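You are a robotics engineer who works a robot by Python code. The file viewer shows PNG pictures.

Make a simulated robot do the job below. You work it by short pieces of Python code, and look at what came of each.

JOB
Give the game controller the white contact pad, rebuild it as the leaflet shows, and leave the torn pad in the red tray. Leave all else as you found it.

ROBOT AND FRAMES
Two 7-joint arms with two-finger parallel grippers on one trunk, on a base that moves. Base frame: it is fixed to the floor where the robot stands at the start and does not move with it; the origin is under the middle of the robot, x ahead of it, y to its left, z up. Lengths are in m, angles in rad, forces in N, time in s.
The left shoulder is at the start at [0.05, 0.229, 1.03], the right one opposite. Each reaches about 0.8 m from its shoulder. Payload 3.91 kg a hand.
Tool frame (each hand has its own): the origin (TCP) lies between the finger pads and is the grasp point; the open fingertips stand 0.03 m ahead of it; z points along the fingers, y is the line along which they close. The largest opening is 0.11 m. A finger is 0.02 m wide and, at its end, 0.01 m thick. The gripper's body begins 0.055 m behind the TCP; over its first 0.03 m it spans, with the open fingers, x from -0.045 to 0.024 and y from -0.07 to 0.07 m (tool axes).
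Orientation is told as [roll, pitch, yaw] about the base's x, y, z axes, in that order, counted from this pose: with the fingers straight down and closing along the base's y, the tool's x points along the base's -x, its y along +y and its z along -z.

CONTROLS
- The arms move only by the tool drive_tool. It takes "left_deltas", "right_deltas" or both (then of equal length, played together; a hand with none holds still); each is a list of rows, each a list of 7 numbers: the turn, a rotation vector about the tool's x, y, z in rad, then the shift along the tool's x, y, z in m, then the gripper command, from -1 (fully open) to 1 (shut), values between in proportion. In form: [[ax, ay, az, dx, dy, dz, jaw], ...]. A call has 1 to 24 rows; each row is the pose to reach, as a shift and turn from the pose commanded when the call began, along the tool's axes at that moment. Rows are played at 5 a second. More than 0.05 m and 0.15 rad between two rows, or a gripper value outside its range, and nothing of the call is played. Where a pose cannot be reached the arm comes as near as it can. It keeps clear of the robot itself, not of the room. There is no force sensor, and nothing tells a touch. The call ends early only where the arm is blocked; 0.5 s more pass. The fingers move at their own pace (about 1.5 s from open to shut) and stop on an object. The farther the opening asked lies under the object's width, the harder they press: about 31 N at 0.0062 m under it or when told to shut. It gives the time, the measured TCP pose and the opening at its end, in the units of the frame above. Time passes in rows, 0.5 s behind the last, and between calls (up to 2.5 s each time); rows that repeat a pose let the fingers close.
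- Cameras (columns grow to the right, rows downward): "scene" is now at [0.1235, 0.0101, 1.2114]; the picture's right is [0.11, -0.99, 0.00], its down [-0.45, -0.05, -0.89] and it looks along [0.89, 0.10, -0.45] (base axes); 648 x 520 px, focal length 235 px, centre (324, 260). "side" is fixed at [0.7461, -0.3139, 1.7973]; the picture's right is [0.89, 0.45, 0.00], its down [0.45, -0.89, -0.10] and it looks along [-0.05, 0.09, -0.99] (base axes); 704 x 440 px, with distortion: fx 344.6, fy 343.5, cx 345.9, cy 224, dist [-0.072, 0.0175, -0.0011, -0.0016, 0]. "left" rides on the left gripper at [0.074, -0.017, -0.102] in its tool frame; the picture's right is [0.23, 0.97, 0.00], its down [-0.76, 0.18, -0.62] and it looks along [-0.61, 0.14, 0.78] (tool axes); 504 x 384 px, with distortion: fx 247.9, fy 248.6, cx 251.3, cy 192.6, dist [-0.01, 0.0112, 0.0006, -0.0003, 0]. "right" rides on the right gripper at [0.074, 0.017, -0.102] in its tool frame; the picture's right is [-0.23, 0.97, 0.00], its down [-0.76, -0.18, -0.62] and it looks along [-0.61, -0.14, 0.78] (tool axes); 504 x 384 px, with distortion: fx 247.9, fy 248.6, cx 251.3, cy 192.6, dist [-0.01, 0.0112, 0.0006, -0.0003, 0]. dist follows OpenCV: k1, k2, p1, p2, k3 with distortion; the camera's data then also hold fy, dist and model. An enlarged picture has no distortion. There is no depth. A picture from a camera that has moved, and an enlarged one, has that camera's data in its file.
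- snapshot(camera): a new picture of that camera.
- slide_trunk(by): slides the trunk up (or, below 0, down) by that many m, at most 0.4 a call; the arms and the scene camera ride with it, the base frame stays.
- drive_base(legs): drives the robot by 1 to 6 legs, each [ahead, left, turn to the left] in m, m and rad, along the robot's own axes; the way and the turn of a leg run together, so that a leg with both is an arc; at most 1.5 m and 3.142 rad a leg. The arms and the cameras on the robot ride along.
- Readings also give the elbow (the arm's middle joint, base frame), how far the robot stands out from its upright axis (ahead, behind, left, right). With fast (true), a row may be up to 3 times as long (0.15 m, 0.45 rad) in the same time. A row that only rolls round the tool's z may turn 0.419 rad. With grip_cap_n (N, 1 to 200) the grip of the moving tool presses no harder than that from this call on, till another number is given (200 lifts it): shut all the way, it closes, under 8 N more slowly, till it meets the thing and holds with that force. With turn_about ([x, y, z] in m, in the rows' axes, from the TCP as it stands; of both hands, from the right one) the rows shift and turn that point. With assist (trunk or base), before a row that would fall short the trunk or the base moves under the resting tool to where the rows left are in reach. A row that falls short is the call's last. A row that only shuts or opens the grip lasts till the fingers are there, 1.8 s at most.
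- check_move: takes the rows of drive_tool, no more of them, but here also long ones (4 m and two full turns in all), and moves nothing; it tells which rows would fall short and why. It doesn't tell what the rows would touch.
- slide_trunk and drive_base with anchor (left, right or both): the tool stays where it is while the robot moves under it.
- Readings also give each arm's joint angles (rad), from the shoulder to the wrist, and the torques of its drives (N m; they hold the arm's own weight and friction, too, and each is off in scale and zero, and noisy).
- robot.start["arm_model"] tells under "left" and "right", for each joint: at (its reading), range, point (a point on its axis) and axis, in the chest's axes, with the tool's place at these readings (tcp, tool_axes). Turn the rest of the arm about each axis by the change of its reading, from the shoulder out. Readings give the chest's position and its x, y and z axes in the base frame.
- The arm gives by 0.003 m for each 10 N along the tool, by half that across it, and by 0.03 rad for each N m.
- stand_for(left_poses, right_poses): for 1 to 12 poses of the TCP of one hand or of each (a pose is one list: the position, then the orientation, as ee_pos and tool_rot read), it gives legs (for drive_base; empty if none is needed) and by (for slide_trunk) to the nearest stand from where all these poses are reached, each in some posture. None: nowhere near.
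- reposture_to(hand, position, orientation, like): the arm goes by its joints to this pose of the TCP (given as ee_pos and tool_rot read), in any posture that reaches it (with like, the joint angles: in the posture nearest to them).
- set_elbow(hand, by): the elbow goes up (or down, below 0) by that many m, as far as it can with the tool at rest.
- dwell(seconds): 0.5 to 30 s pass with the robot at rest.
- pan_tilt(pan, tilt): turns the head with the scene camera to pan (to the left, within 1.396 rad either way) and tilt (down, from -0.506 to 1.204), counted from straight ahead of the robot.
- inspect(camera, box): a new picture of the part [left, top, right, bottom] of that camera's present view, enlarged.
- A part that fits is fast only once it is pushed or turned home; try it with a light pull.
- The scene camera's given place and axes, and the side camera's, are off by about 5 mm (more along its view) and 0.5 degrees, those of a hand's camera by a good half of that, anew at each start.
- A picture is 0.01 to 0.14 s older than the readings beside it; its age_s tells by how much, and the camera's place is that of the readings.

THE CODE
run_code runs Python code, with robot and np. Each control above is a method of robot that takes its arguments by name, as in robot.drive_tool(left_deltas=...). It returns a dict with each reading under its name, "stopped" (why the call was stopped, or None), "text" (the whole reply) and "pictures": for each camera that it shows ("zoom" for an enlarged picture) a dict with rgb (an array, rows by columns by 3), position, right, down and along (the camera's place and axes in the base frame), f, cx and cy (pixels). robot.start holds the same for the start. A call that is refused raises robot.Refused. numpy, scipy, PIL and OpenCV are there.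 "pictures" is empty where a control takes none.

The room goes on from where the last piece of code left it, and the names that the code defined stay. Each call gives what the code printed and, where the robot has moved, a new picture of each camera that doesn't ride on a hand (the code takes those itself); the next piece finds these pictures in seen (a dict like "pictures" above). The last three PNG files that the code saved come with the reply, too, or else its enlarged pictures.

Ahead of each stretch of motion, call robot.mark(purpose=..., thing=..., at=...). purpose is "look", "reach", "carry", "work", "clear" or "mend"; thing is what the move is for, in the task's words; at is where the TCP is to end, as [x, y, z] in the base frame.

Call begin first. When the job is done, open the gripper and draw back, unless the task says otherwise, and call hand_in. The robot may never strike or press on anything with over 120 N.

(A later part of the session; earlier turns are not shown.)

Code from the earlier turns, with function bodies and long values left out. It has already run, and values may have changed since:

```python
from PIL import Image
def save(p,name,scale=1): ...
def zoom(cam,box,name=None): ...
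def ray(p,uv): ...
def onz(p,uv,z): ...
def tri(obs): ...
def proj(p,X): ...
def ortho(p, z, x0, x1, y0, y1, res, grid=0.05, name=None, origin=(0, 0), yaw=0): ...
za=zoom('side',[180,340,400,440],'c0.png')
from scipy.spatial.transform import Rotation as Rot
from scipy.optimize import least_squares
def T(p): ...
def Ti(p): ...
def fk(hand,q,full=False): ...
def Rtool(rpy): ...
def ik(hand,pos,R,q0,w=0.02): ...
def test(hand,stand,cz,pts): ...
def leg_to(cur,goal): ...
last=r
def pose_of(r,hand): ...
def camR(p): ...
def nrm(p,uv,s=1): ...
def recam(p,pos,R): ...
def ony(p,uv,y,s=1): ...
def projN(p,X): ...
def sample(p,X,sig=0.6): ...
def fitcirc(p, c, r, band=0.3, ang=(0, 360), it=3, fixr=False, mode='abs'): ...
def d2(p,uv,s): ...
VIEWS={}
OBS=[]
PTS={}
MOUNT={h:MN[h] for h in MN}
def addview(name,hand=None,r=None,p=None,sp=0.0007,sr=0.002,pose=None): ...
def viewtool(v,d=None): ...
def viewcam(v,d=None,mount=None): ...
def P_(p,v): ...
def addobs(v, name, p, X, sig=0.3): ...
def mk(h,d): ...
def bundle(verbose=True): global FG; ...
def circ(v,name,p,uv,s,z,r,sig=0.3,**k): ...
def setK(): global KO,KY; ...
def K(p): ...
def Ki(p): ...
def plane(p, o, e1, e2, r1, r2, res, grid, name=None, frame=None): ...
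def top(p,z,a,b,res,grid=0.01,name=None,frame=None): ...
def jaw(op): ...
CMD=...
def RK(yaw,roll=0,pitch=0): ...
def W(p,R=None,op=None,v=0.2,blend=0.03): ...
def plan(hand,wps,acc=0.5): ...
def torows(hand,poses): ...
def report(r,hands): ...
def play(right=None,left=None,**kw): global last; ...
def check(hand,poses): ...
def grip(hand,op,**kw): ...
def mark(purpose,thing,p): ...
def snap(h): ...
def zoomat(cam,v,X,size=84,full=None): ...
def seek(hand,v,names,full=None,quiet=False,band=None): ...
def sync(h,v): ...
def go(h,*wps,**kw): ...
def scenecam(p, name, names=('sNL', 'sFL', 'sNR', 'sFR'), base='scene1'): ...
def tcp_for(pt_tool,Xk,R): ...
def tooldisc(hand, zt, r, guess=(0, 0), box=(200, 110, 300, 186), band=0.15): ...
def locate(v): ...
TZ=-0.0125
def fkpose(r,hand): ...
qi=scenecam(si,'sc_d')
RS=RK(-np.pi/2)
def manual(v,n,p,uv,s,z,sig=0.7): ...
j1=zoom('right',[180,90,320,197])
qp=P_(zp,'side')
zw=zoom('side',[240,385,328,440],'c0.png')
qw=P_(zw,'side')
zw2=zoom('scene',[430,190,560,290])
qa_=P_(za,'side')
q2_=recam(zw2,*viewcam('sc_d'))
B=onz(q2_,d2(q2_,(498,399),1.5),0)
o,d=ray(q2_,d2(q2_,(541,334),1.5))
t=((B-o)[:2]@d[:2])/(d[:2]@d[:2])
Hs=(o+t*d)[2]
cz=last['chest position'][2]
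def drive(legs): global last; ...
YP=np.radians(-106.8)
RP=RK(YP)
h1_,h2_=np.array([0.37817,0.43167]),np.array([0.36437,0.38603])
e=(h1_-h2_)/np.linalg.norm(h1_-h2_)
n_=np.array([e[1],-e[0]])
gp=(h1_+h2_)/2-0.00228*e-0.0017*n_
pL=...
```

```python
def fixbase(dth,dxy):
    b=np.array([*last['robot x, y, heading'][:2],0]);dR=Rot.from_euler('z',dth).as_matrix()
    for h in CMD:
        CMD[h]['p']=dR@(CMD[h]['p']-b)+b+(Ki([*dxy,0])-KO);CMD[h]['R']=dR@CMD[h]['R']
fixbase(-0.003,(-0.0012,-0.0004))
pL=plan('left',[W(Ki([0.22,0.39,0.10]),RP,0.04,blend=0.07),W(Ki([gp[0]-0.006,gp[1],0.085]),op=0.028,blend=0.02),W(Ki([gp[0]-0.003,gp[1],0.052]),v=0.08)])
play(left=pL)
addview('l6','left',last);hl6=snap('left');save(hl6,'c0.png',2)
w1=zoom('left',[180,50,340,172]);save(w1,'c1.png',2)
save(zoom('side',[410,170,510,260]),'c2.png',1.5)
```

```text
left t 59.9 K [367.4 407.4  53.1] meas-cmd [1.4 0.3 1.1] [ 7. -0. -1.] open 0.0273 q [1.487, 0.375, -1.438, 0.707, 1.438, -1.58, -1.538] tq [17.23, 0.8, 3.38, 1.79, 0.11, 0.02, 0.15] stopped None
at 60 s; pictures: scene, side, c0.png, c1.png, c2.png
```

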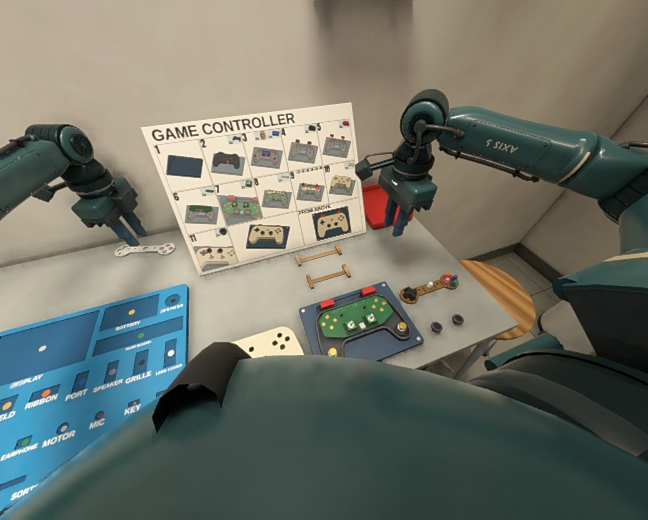

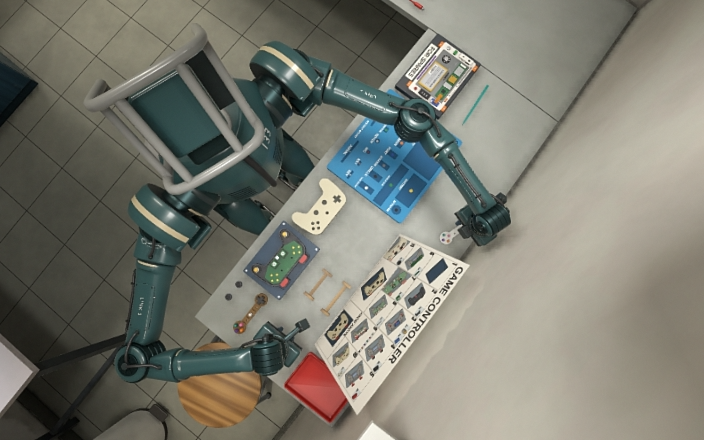

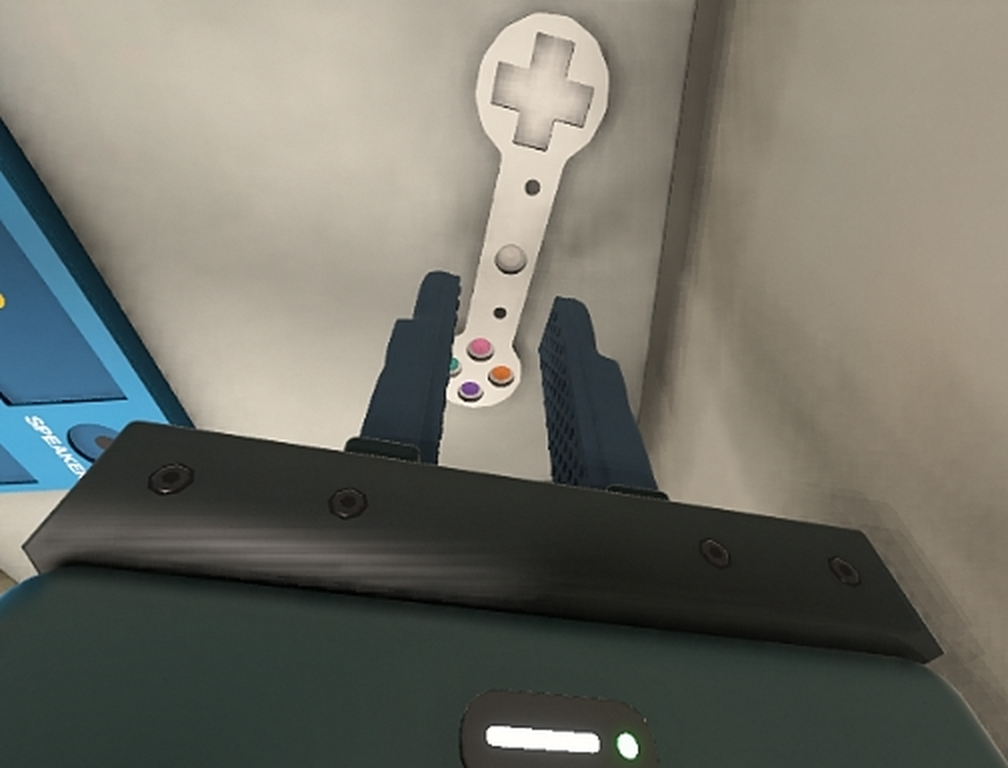

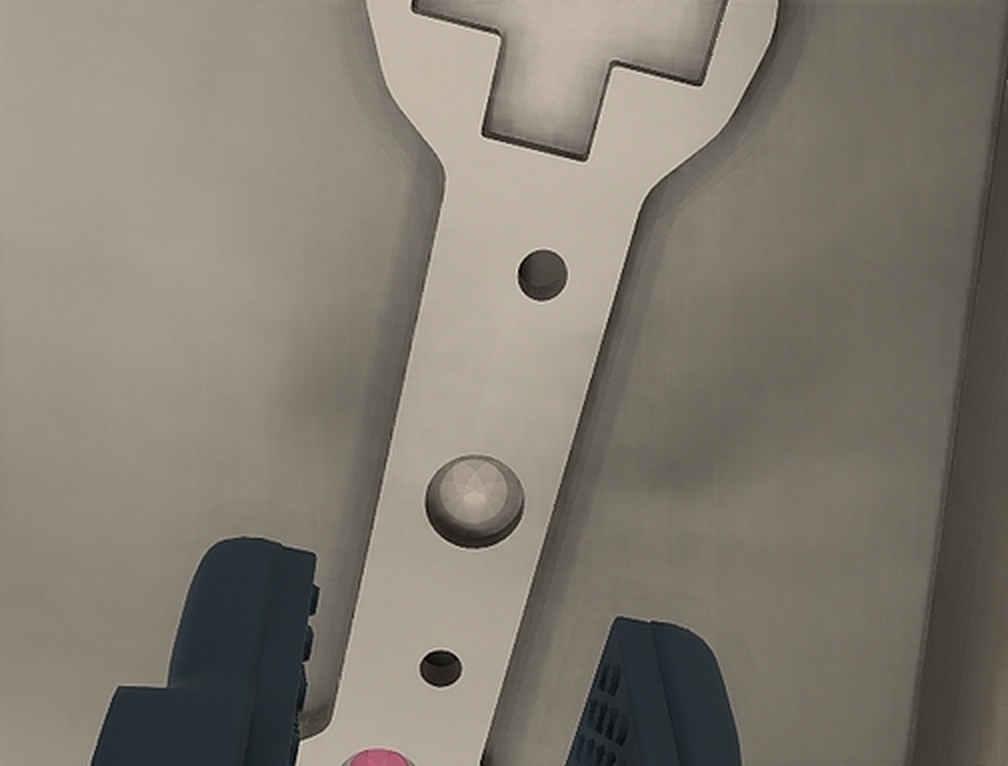

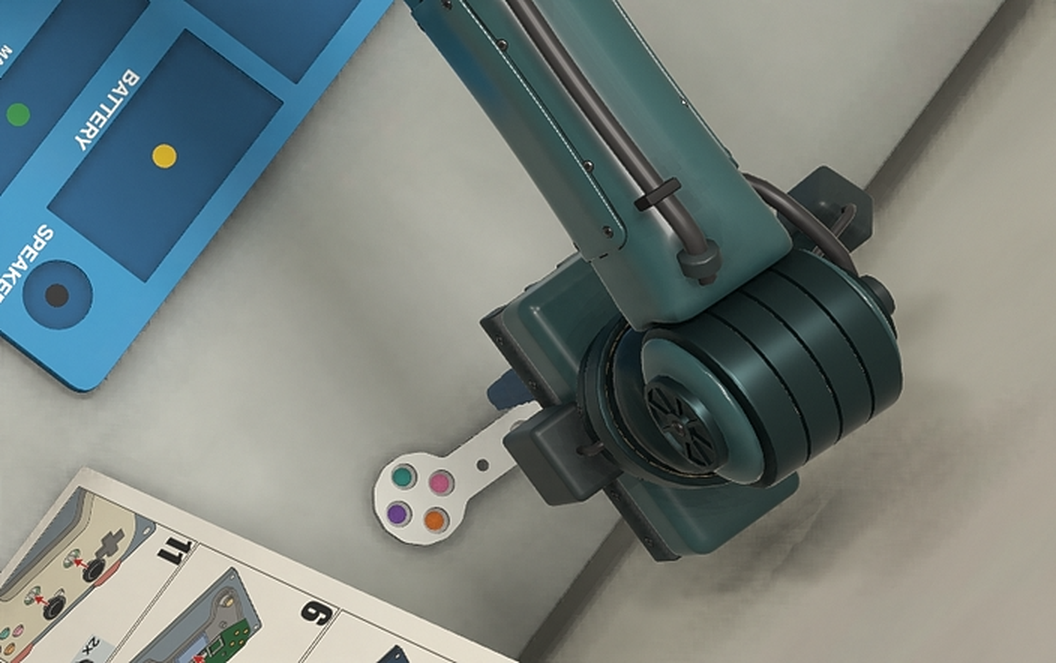

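```python
zpad=KO[2]-0.008
SM={}
for n,uv,r in [('hL',(404,195.5),0.0027),('hR',(305.5,267),0.0027),('W',(348.5,232),0.0056),('P',(260,286.5),0.0056),('T',(219,279),0.0056),('U',(213,320),0.0056),('O',(254.5,328),0.0056)]:
    c,rr,med,inl=fitcirc(qp,onz(qp,uv,zpad),r,band=0.15);SM[n]=K(c);print(n,np.round(K(c)*1000,2),round(rr*1000,2),inl)
ql=P_(hl6,'l6');LM={}
for n,uv,r in [('hL',(532,187),0.0027),('hR',(499.5,313),0.0027),('W',(510.5,259),0.0056),('P',(481,349),0.0056),('U',(470,391),0.0056),('O',(501,375),0.0056)]:
    X=onz(ql,d2(ql,uv,2),zpad);z=zoomat('left','l6',X,full=hl6);q=P_(z,'l6')
    c,rr,med,inl=fitcirc(q,X,r,band=0.12);LM[n]=K(c);print(n,np.round(K(c)*1000,2),round(rr*1000,2),inl)
for M in (SM,LM): print([round(np.linalg.norm(M[a]-M[b])*1000,2) for a,b in [('hL','hR'),('hL','U'),('hL','P'),('hL','O'),('hL','W')]])
def padframe(p): 
    c,s=np.cos(-np.radians(16.8)),np.sin(-np.radians(16.8));p=np.asarray(p,float)
    return Ki(np.stack([gp[0]+c*p[...,0]-s*p[...,1],gp[1]+s*p[...,0]+c*p[...,1],p[...,2]],-1))
w2=zoom('left',[170,0,350,210])
top(P_(w2,'l6'),-0.008,(-0.03,0.03),(-0.08,0.08),0.00014,0.005,'c0.png',frame=padframe)
save(zoomat('left','l6',Ki(LM['O']),full=hl6),'c1.png',2)
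```

```text
hL [378.24 431.76  -8.  ] 2.52 0.9555555555555556
hR [364.44 386.1   -8.  ] 2.53 0.9222222222222223
W [369.78 407.27  -8.  ] 5.68 0.9444444444444444
P [355.28 369.38  -8.  ] 5.67 0.8777777777777778
T [341.28 361.91  -8.  ] 5.64 0.8
U [348.76 347.8   -8.  ] 5.67 0.8333333333333334
O [362.8  355.37  -8.  ] 5.65 0.9111111111111111
hL [379.18 435.49  -8.  ] 2.56 1.0
hR [365.44 390.1   -8.  ] 2.56 1.0
W [370.83 411.2   -8.  ] 5.62 1.0
P [356.33 373.6   -8.  ] 5.6 1.0
U [349.89 352.28  -8.  ] 5.6 0.9666666666666667
O [363.81 359.72  -8.  ] 5.61 0.9666666666666667
[np.float64(47.7), np.float64(88.98), np.float64(66.47), np.float64(77.93), np.float64(25.91)]
[np.float64(47.42), np.float64(88.22), np.float64(65.98), np.float64(77.31), np.float64(25.68)]
at 60 s; pictures: c0.png, c1.png
```

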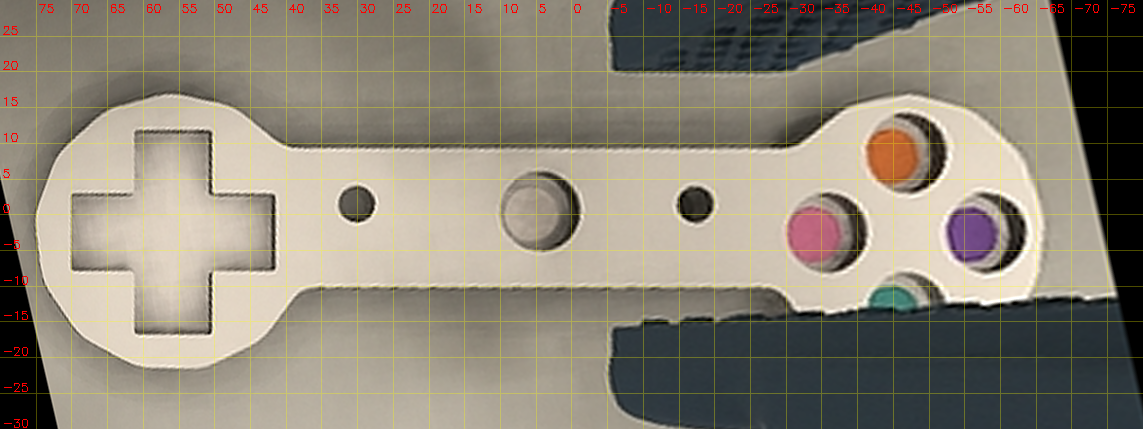

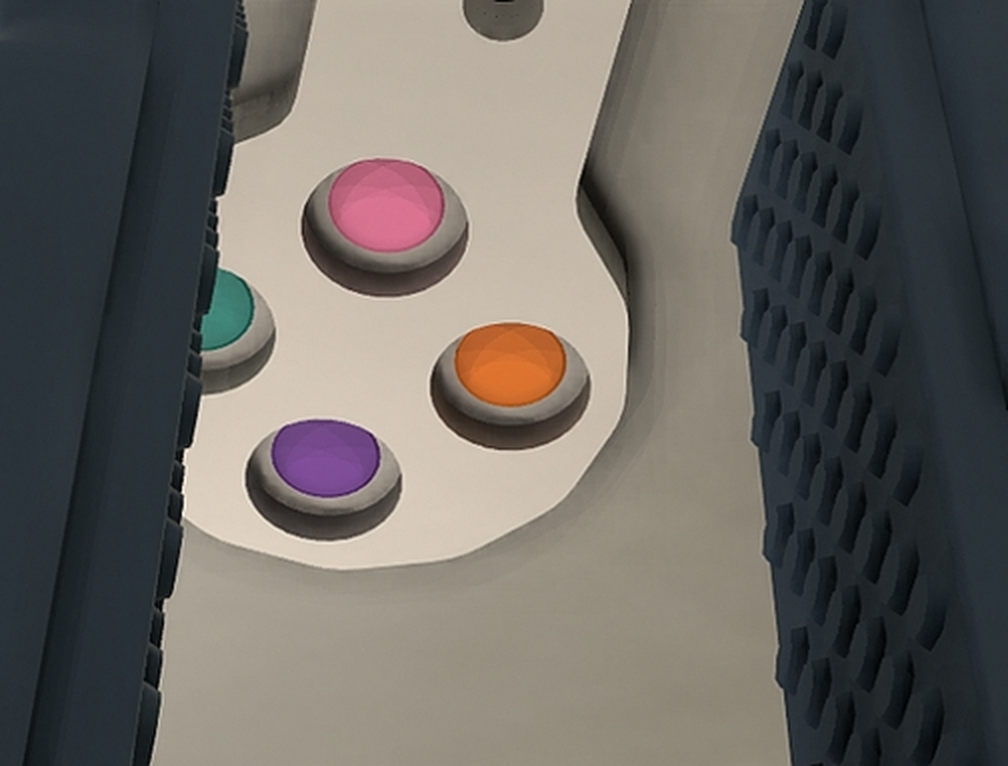

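```python
qt=recam(j1,*MOUNT['right'])
hs=[fitcirc(qt,onz(qt,d2(qt,uv,2),0.028),0.0026,band=0.15) for uv in [(440,158),(571,655)]];print(hs);SP=np.linalg.norm(hs[0][0]-hs[1][0]);print(SP)
cam=K(viewcam('l6')[0]);k=SP/np.linalg.norm(LM['hL']-LM['hR']);print(k)
L2={n:cam+(p-cam)*k for n,p in LM.items()}
for n in L2:print(n,L2[n]*1000)
print(K(viewtool('l6')[0])*1000,K(fkpose(last,'left')[0])*1000,Rot.from_matrix(fkpose(last,'left')[1]@CMD['left']['R'].T).as_rotvec()*1000)
```

```text
[(array([0.0264, 0.0019, 0.028 ]), np.float64(0.002583827728493572), 3.088411847019905e-05, 0.9888888888888889), (array([-0.0214,  0.002 ,  0.028 ]), np.float64(0.0025668389651253938), 3.059020751635484e-05, 1.0)]
0.047727017797115995
1.0064849885714129
hL [379.2184 435.1681  -9.0695]
hR [365.3966 389.4864  -9.0695]
W [370.8165 410.7214  -9.0695]
P [356.2181 372.8748  -9.0695]
U [349.7434 351.414   -9.0695]
O [363.747  358.9106  -9.0695]
[367.3641 407.4204  53.1055] [368.0877 404.7794  54.8615] [ 5.3172 -0.1113 -1.7204]
at 60 s; pictures: none, as the robot has not moved
```

```python
sync('left','l6')
e=(L2['hL']-L2['hR'])[:2];e/=np.linalg.norm(e);n_=np.array([e[1],-e[0]]);print(np.degrees(np.arctan2(e[0],e[1])))
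g=(L2['hL']+L2['hR'])[:2]/2-0.0023*e-0.0019*n_
go('left',W(Ki([*g,0.035]),v=0.06,blend=0.004),W(Ki([*g,0.0180]),v=0.03))
def padin(hand,zt=0.0273,g=((0.0264,0.0019),(-0.0214,0.002))):
    z=zoom(hand,[180,85,325,196]);q=recam(z,*MOUNT[hand]);o=[]
    for xy in g:
        best=max((fitcirc(q,[xy[0]+dx,xy[1]+dy,zt],0.00257,band=0.35) for dx in (-0.001,0,0.001) for dy in (-0.001,0,0.001)),key=lambda r:r[3]-abs(r[1]-0.00257)/0.001);o.append(best[0]);print(np.round(best[0]*1000,2),round(best[1]*1000,2),best[3])
    cam=MOUNT[hand][0];k=SP/np.linalg.norm(o[0]-o[1]);o=[cam+(p-cam)*k for p in o];print('scaled',np.round(np.array(o)*1000,2).tolist());return o,z
o,z=padin('left');save(z,'c0.png',2)
```

```text
sync [1.38 0.26 1.11] [ 6.7 -0.1 -1.2]
16.834158501958406
left t 61.2 K [369.6 409.5  17.4] meas-cmd [-0.2 -1.2 -0.6] [ 7. -0. -1.] open 0.0273 q [1.428, 0.354, -1.436, 0.651, 1.417, -1.518, -1.571] tq [17.57, -0.11, 3.13, 1.86, 0.11, 0.02, 0.09] stopped None
[25.84  2.43 27.3 ] 2.59 1.0
[-22.26   2.49  27.3 ] 2.58 1.0
scaled [[26.23, 2.28, 26.3], [-21.5, 2.33, 26.3]]
at 61 s; pictures: scene, side, c0.png
```

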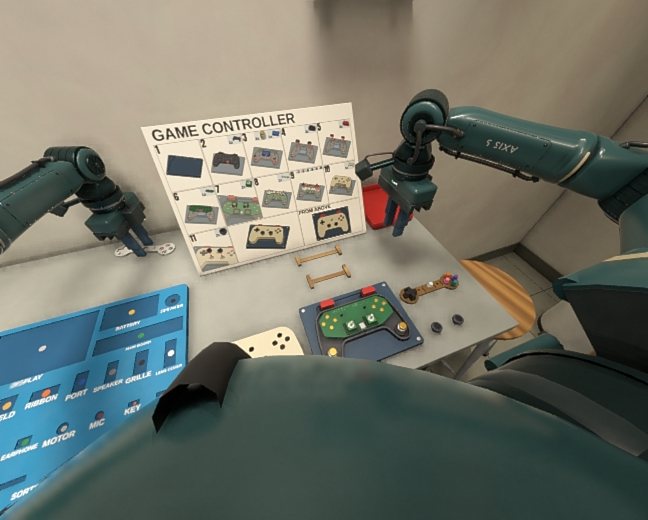

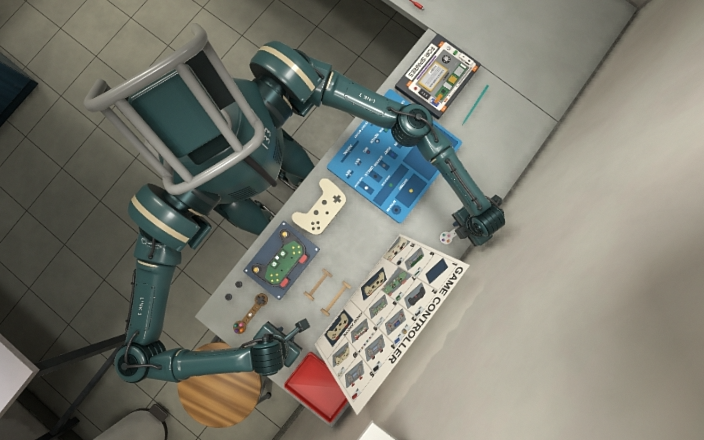

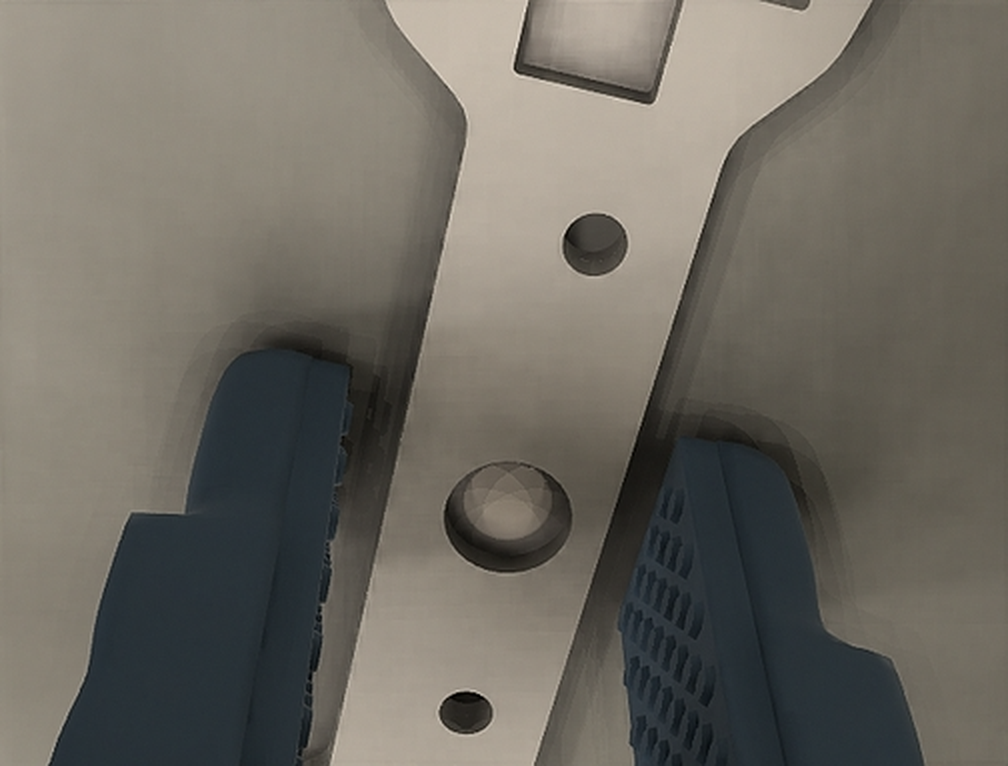

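```python
grip('left',0.0,grip_cap_n=16)
o0,z=padin('left',0.0265)
c=K(CMD['left']['p'])
mark('carry','white contact pad',Ki([0.0202,0,0.043]))
go('left',W(Ki([c[0]-0.002,c[1],0.075]),v=0.08,blend=0.03),W(Ki([0.24,0.37,0.095]),RK(np.radians(-96))))
o1,z=padin('left',0.0265);save(z,'c0.png',2)
```

```text
left t 62.2 K [369.7 409.3  17.7] meas-cmd [-0.2 -1.4 -0.3] [ 7. -0. -1.] open 0.0193 q [1.429, 0.354, -1.436, 0.651, 1.417, -1.518, -1.571] tq [17.62, 0.65, 3.43, 2.12, 0.11, 0.01, 0.09] stopped None
[26.32  1.73 26.5 ] 2.58 1.0
[-21.41   1.57  26.5 ] 2.56 1.0
scaled [[26.31, 1.73, 26.51], [-21.41, 1.57, 26.51]]
left t 64.6 K [239.8 367.4  94.4] meas-cmd [-0.2 -2.6 -0.6] [ 1. -0.  4.] open 0.0187 q [1.517, 0.726, -1.433, 1.578, 1.532, -1.676, -0.822] tq [14.01, -0.6, 5.73, 1.04, 0.15, -0.05, 0.09] stopped None
[26.3   1.76 26.5 ] 2.57 1.0
[-21.45   1.61  26.5 ] 2.57 0.9888888888888889
scaled [[26.33, 1.75, 26.44], [-21.4, 1.6, 26.44]]
at 65 s; pictures: scene, side, c0.png
```

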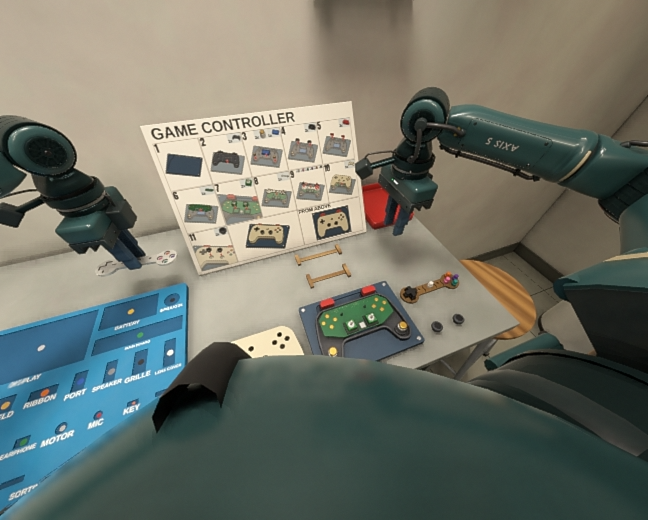

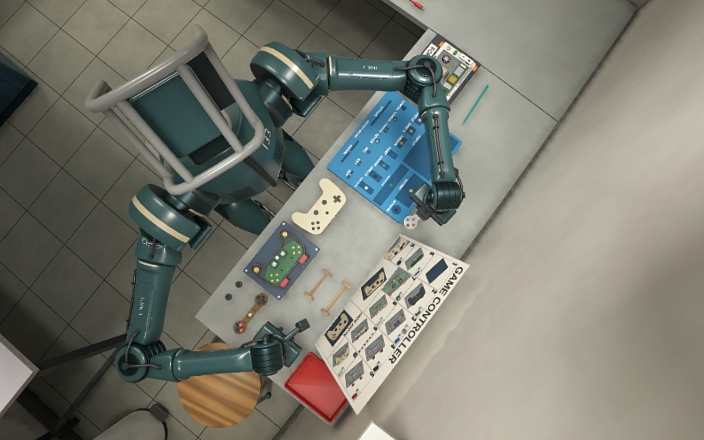

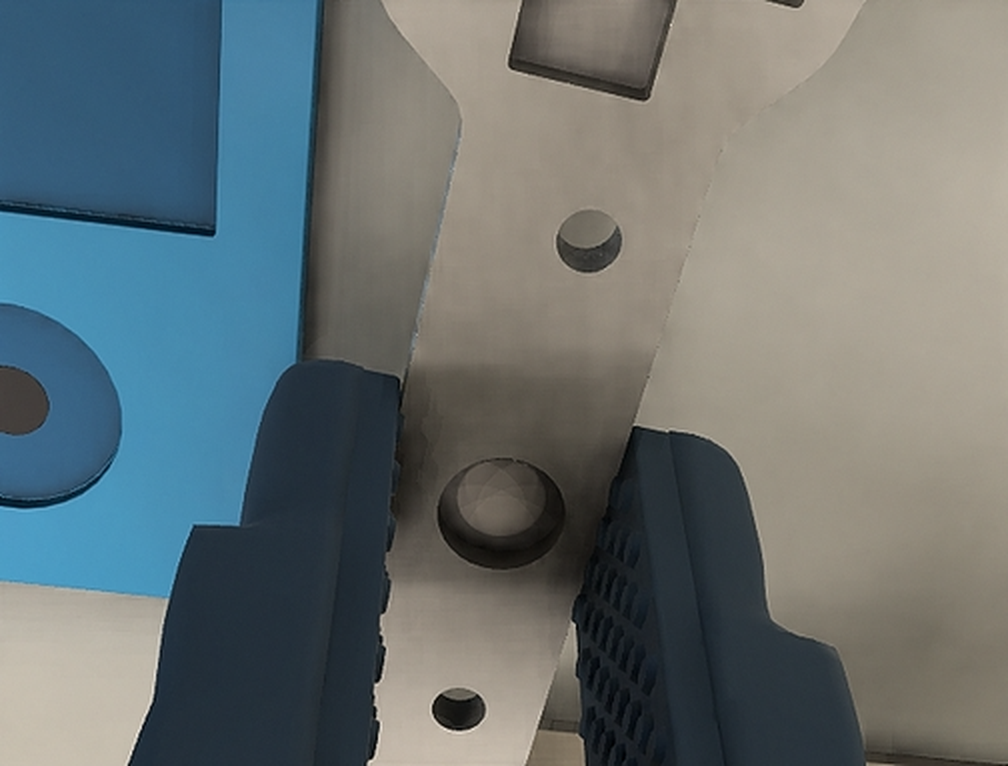

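```python
ca0=np.array(last['chest axes'])[0]
r=drive([[-0.12,-0.02,0.0]])
print('heading by chest',np.arctan2(ca0[1],ca0[0]),np.arctan2(r['chest axes'][0][1],r['chest axes'][0][0]),r['chest axes'])
```

```text
base [ 0.2191 -0.199  -0.19  ] [-0.3887  0.1382 -0.7636] None
left t 66.1 K [120.8 348.6  93. ] meas-cmd [ 2.5  6.2 -2. ] [ 1. -0.  3.] open 0.0187 q [1.517, 0.724, -1.433, 1.576, 1.531, -1.676, -0.822] tq [14.38, 0.19, 6.11, 1.16, 0.08, 0.01, 0.12] stopped None
right t 66.1 K [  29.6 -164.2  100.8] meas-cmd [1.7 7.  0.8] [0. 0. 1.] open 0.0266 q [1.442, 1.145, -1.333, 1.953, -1.576, 1.702, -0.773] tq [8.55, 0.37, 5.45, 0.63, -0.06, -0.13, -0.19] stopped None
heading by chest -0.19013936243507212 -0.19013936243507212 [[0.982, -0.189, 0.0002], [0.189, 0.982, 0.0], [-0.0002, 0.0, 1.0]]
at 66 s; pictures: scene, side
```

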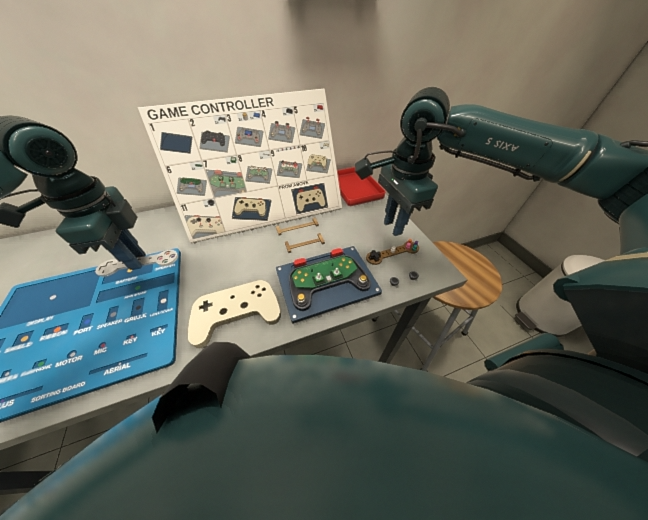

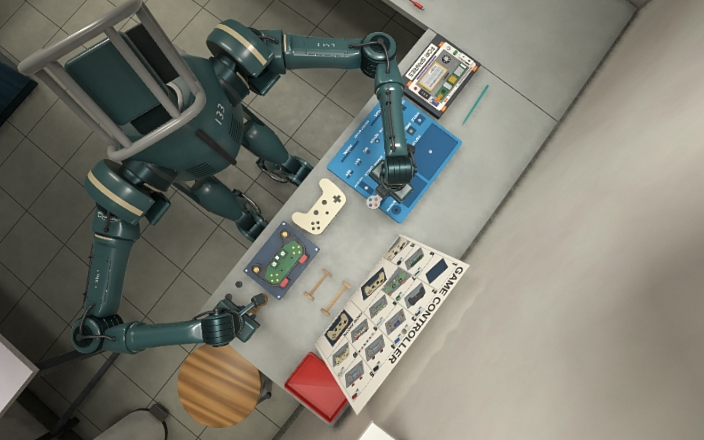

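```python
fixbase(0.001,(0.0022,0.0068));CMD['left']['p']-=[0,0,0.0008]
addview('r15','right',last);h15=snap('right');seek('right','r15',['sNR'],h15,band=0.5);locate('r15');sync('right','r15')
q=P_(h15,'r15')
KEYXY={n:K(onz(q,d2(q,uv,2),KO[2]+0.0045)) for n,uv in [('U',(528,378)),('P',(519,338)),('T',(503,362)),('W',(507,263))]};print(KEYXY)
pL=plan('left',[W(Ki([0.04,0.06,0.09]),RS,blend=0.04),W(Ki([0.0202,0.0,0.078]),v=0.12,blend=0.008),W(Ki([0.0202,0.0,0.056]),v=0.05)]);check('left',pL)
u=KEYXY['U'];pR=plan('right',[W(Ki([u[0],u[1]-0.0045,0.075]),RS,0.015,blend=0.02),W(Ki([u[0],u[1]-0.0045,0.044]),v=0.08)])
mark('carry','white contact pad',Ki([0.0202,0,0.043]))
play(left=pL,right=pR)
addview('l7','left',last);hl7=snap('left');save(hl7,'c0.png',2)
o2,z=padin('left',0.0265);save(z,'c1.png',2)
sa=zoom('scene',[274,236,384,324]);save(sa,'c2.png',1.8)
```

```text
r15 sNR [-0.32  0.19  0.  ] 3.33 1.0
r15 tool K [  29.83 -164.37  100.69] vs cmd [-0.61 -0.42  0.69] rot [-0.3 -0.2  0.3] maxres 0.0
sync [-0.61 -0.42  0.69] [-0.3 -0.2  0.3]
{'U': array([ 0.0263, -0.2443,  0.0045]), 'P': array([ 0.0268, -0.2196,  0.0045]), 'T': array([ 0.0162, -0.2317,  0.0045]), 'W': array([ 0.0296, -0.1809,  0.0045])}
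every row is in reach
right t 69.9 K [  25.7 -249.3   42. ] meas-cmd [-0.6 -0.5 -2. ] [0. 1. 4.] open 0.0154 q [1.309, 1.312, -1.365, 1.852, -1.648, 1.545, -1.042] tq [7.92, 1.78, 5.32, 0.66, -0.12, -0.06, -0.25] stopped None
left t 69.9 K [19.6 -1.7 55.9] meas-cmd [-0.6 -1.7 -0.1] [ 4.  2. -1.] open 0.0187 q [1.471, -0.18, -1.508, 1.269, 1.456, -1.621, -0.129] tq [13.92, -1.46, 5.71, 1.62, 0.21, -0.08, 0.08] stopped None
[26.29  1.74 26.5 ] 2.58 1.0
[-21.45   1.6   26.5 ] 2.57 1.0
scaled [[26.31, 1.73, 26.46], [-21.42, 1.6, 26.46]]
at 70 s; pictures: scene, side, c0.png, c1.png, c2.png
```

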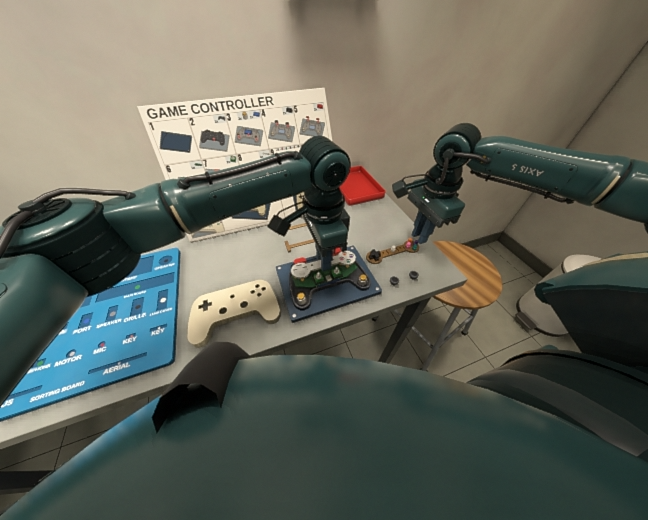

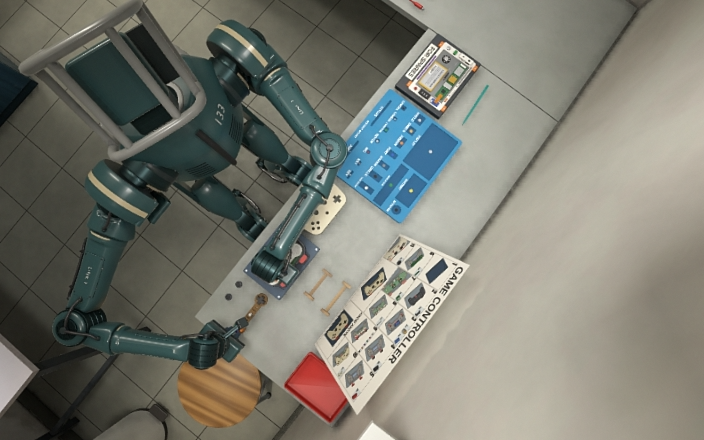

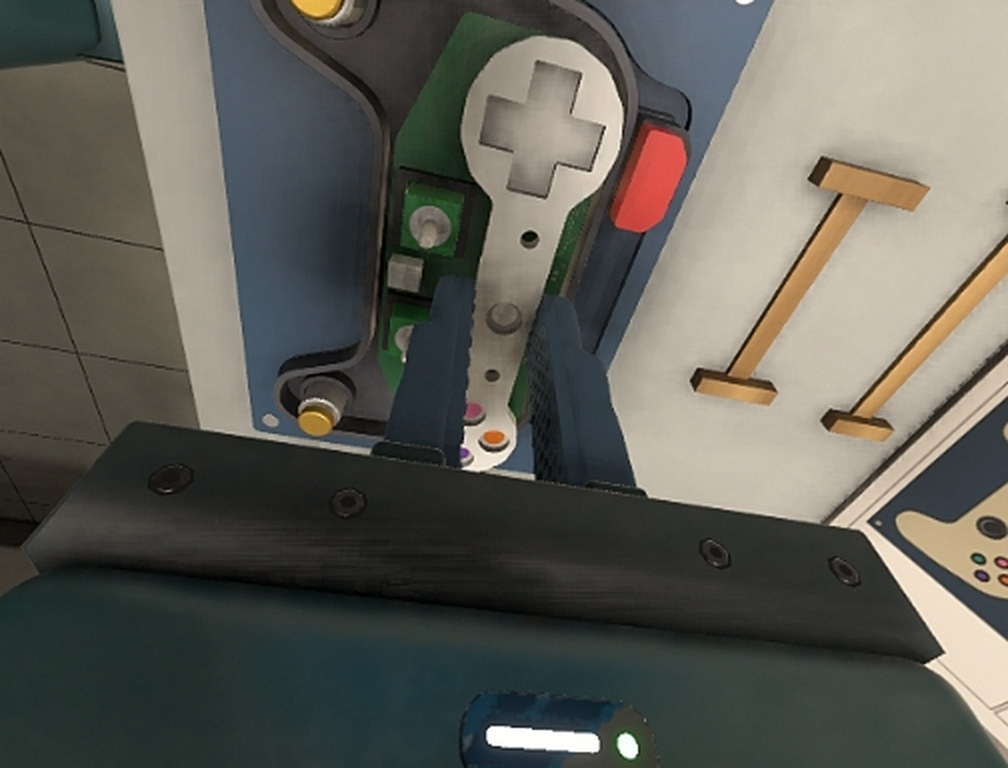

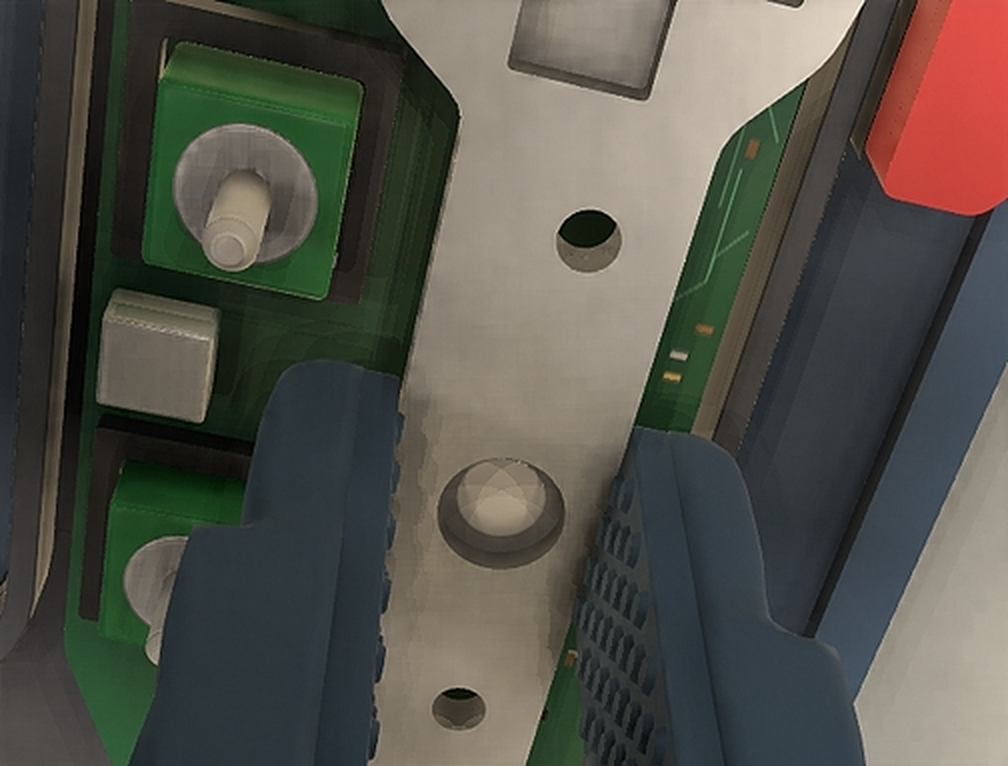

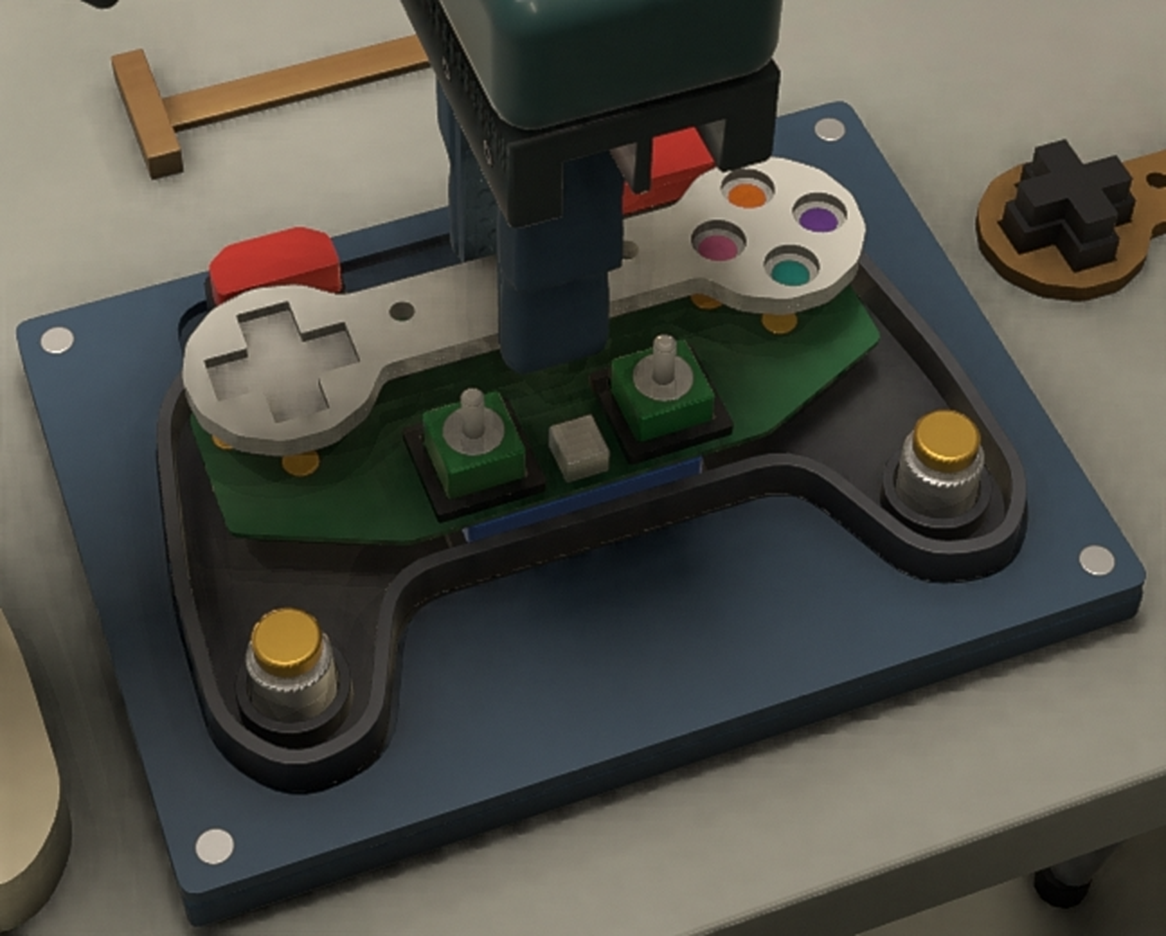

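```python
seek('left','l7',['sNR','dL'],hl7,band=0.25);p,R=locate('l7')
for h,n in zip(o2,['pinL','pinR']): print(n,K(p+R@h)*1000,K(PTS[n])*1000)
VIEWS['sc_base']=dict(VIEWS['sc_d'])
def scenecam2(p,name,names=('sNL','sFL','sNR','sFR'),guess=None):
    addview(name,p=p);VIEWS[name]['d']=VIEWS['sc_d']['d'].copy();obs=[]
    for n in names:
        q=P_(p,name);best=max((fitcirc(q,PTS[n]+[dx,dy,0],0.0033,band=0.3) for dx in (-0.004,-0.002,0,0.002,0.004) for dy in (-0.004,-0.002,0,0.002,0.004)),key=lambda r:r[3]-abs(r[1]-0.00335)/0.001)
        c,rr,med,inl=best
        if inl>0.5 and abs(rr-0.0033)<0.0005: k=camR(q).T@(c-q['position']);obs.append((PTS[n],k[:2]/k[2]))
        else: print('no',n)
    d0=VIEWS[name]['d'].copy()
    def f(d):
        pos,R=viewcam(name,d);o=[(d[:3]-d0[:3])/0.0015,(d[3:]-d0[3:])/0.003]
        for X,xy in obs: c=R.T@(X-pos);o.append((c[:2]/c[2]-xy)*p['f']/0.3)
        return np.concatenate(o)
    VIEWS[name]['d']=least_squares(f,d0,x_scale=1e-3).x
    return P_(p,name)
qa=scenecam2(sa,'sc_e')
ql=P_(z,'l7')
X,e_=tri([(qa,d2(qa,(402,311),1.8)),(ql,projN(ql,p+R@o2[0]))]);print('hole L by two cameras',K(X)*1000,e_)
for n,uv in [('P',(719,242)),('T',(791,267)),('U',(819,215)),('O',(747,190))]:
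    c,rr,med,inl=fitcirc(qa,onz(qa,d2(qa,uv,1.8),X[2]),0.0056,band=0.1);print(n,K(c)*1000,rr,inl)
```

```text
l7 sNR [-0.7  -0.91  0.  ] 3.38 1.0
l7 dL [-0.31 -1.04  0.  ] 5.95 0.82
l7 tool K [20.   -0.65 55.7 ] vs cmd [-0.2  -0.65 -0.3 ] rot [3.8 2.1 2. ] maxres 0.3
pinL [21.6261 25.7475 29.3236] [22.0531 26.183  17.9443]
pinR [ 21.5547 -21.9792  29.1634] [ 21.6396 -21.6214  17.6531]
hole L by two cameras [21.7512 25.3531 28.8309] [0.00019668128820701347, 0.00019668128820721806]
P [ 17.5035 -41.2799  28.8309] 0.005601360798591399 0.9222222222222223
T [  6.2493 -52.5338  28.8309] 0.005597386134427559 0.8111111111111111
U [ 17.4429 -63.8468  28.8309] 0.005584956871209251 0.8111111111111111
O [ 28.7772 -52.6253  28.8309] 0.005618812381480631 0.7222222222222222
at 70 s; pictures: 260_zoom.png, 261_zoom.png
```

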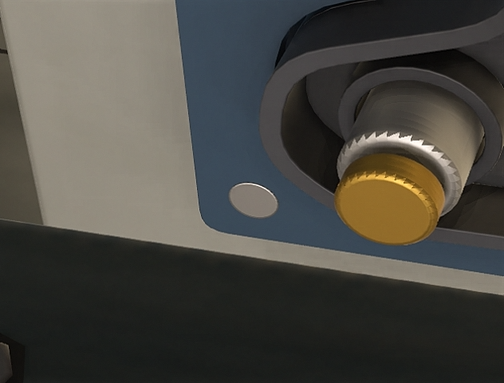

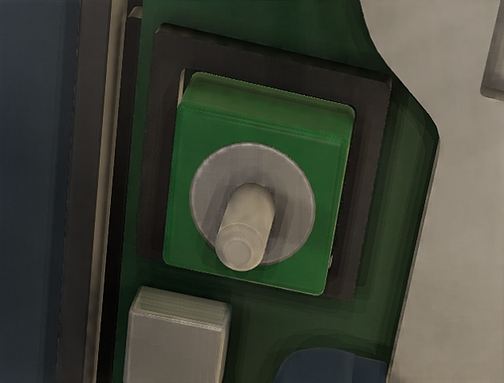

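```python
sync('left','l7')
go('left',W(Ki([0.0203,-0.0001,0.051]),v=0.02,blend=0),W(Ki([0.0203,-0.0001,0.0435]),v=0.012))
addview('l8','left',last);hl8=snap('left');seek('left','l8',['sNR','dL'],hl8,band=0.25);p,R=locate('l8')
z=zoom('left',[180,85,325,196]);save(z,'c0.png',2)
sa=zoom('scene',[274,236,384,324]);save(sa,'c1.png',1.8)
```

```text
sync [-0.2  -0.65 -0.3 ] [3.8 2.1 2. ]
left t 71.4 K [20.4 -0.5 43.3] meas-cmd [ 0.1 -0.4 -0.2] [ 4.  2. -1.] open 0.0187 q [1.454, -0.178, -1.538, 1.262, 1.449, -1.592, -0.134] tq [13.09, -1.52, 5.1, 1.12, 0.09, -0.06, 0.09] stopped None
l8 sNR [-0.82  0.37  0.  ] 3.34 0.59
l8 dL [ 0.71 -0.29  0.  ] 5.94 0.8
l8 tool K [19.97 -0.03 43.02] vs cmd [-0.33  0.07 -0.48] rot [ 3.5  2.  11.9] maxres 0.5
at 71 s; pictures: scene, side, c0.png, c1.png
```

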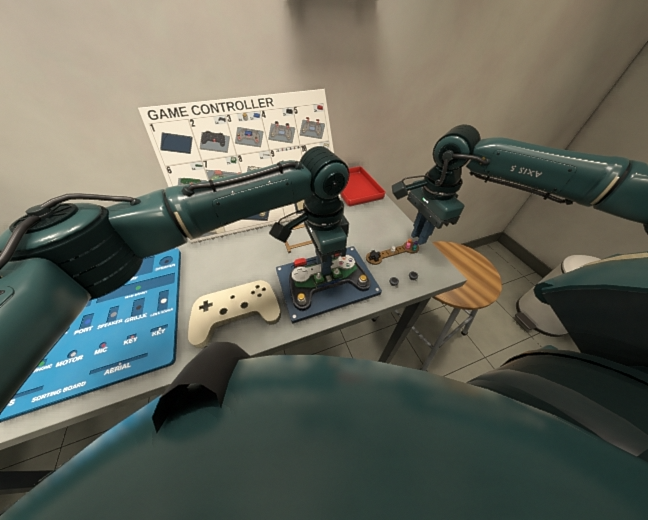

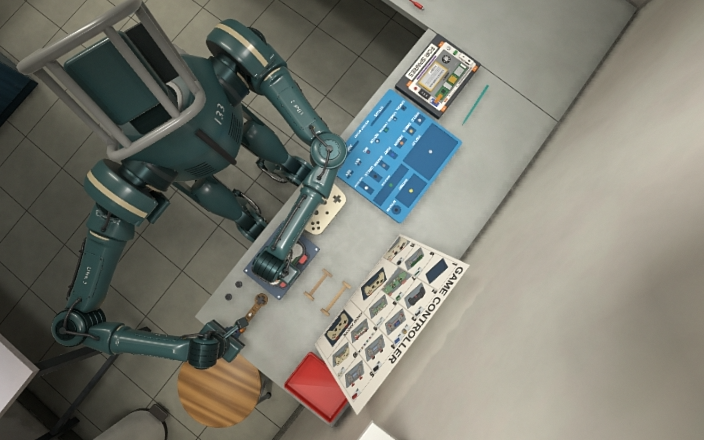

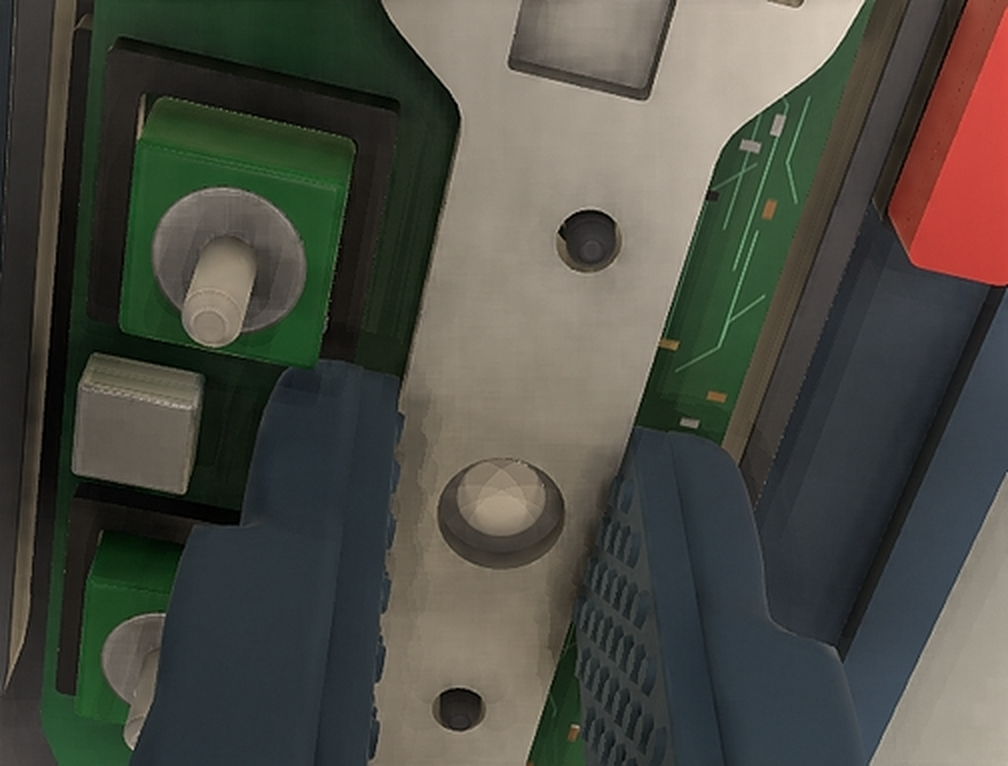

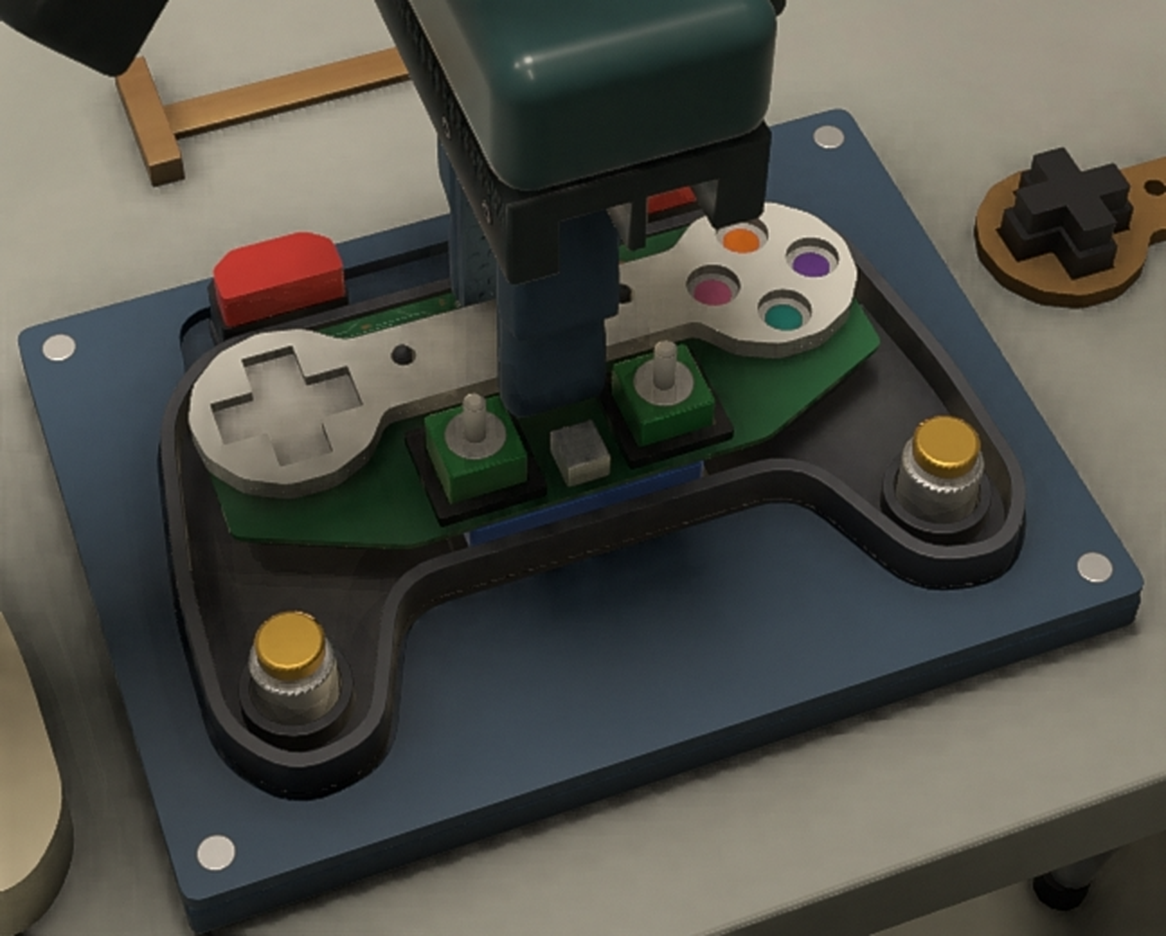

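```python
OBS[:]=[o for o in OBS if not(o[0]=='l8' and o[1]=='sNR')]
mark('clear','white contact pad',Ki([0.01,0.197,0.09]))
grip('left',0.0245)
o3,z=padin('left',0.0273);save(z,'c0.png',2)
sb=zoom('scene',[274,236,384,324]);qb=scenecam2(sb,'sc_f')
A=plane(qi,[0.0102,0,0],[0,1,0],[0,0,1],(0.075,-0.075),(-0.01,0.035),0.00014,0.005)
B=plane(qb,[0.0102,0,0],[0,1,0],[0,0,1],(0.075,-0.075),(-0.01,0.035),0.00014,0.005)
Image.fromarray(np.vstack([A,B])).save('c1.png')
```

```text
left t 72.0 K [20.5 -0.6 43.3] meas-cmd [ 0.2 -0.5 -0.2] [ 3.  4. -1.] open 0.0249 q [1.454, -0.178, -1.536, 1.262, 1.45, -1.592, -0.134] tq [12.62, -1.24, 4.72, 1.56, 0.14, -0.07, 0.1] stopped None
[26.39  1.94 27.3 ] 2.56 0.9333333333333333
[-21.38   1.8   27.3 ] 2.62 1.0
scaled [[26.43, 1.92, 27.2], [-21.3, 1.78, 27.2]]
at 72 s; pictures: scene, side, c0.png, c1.png
```

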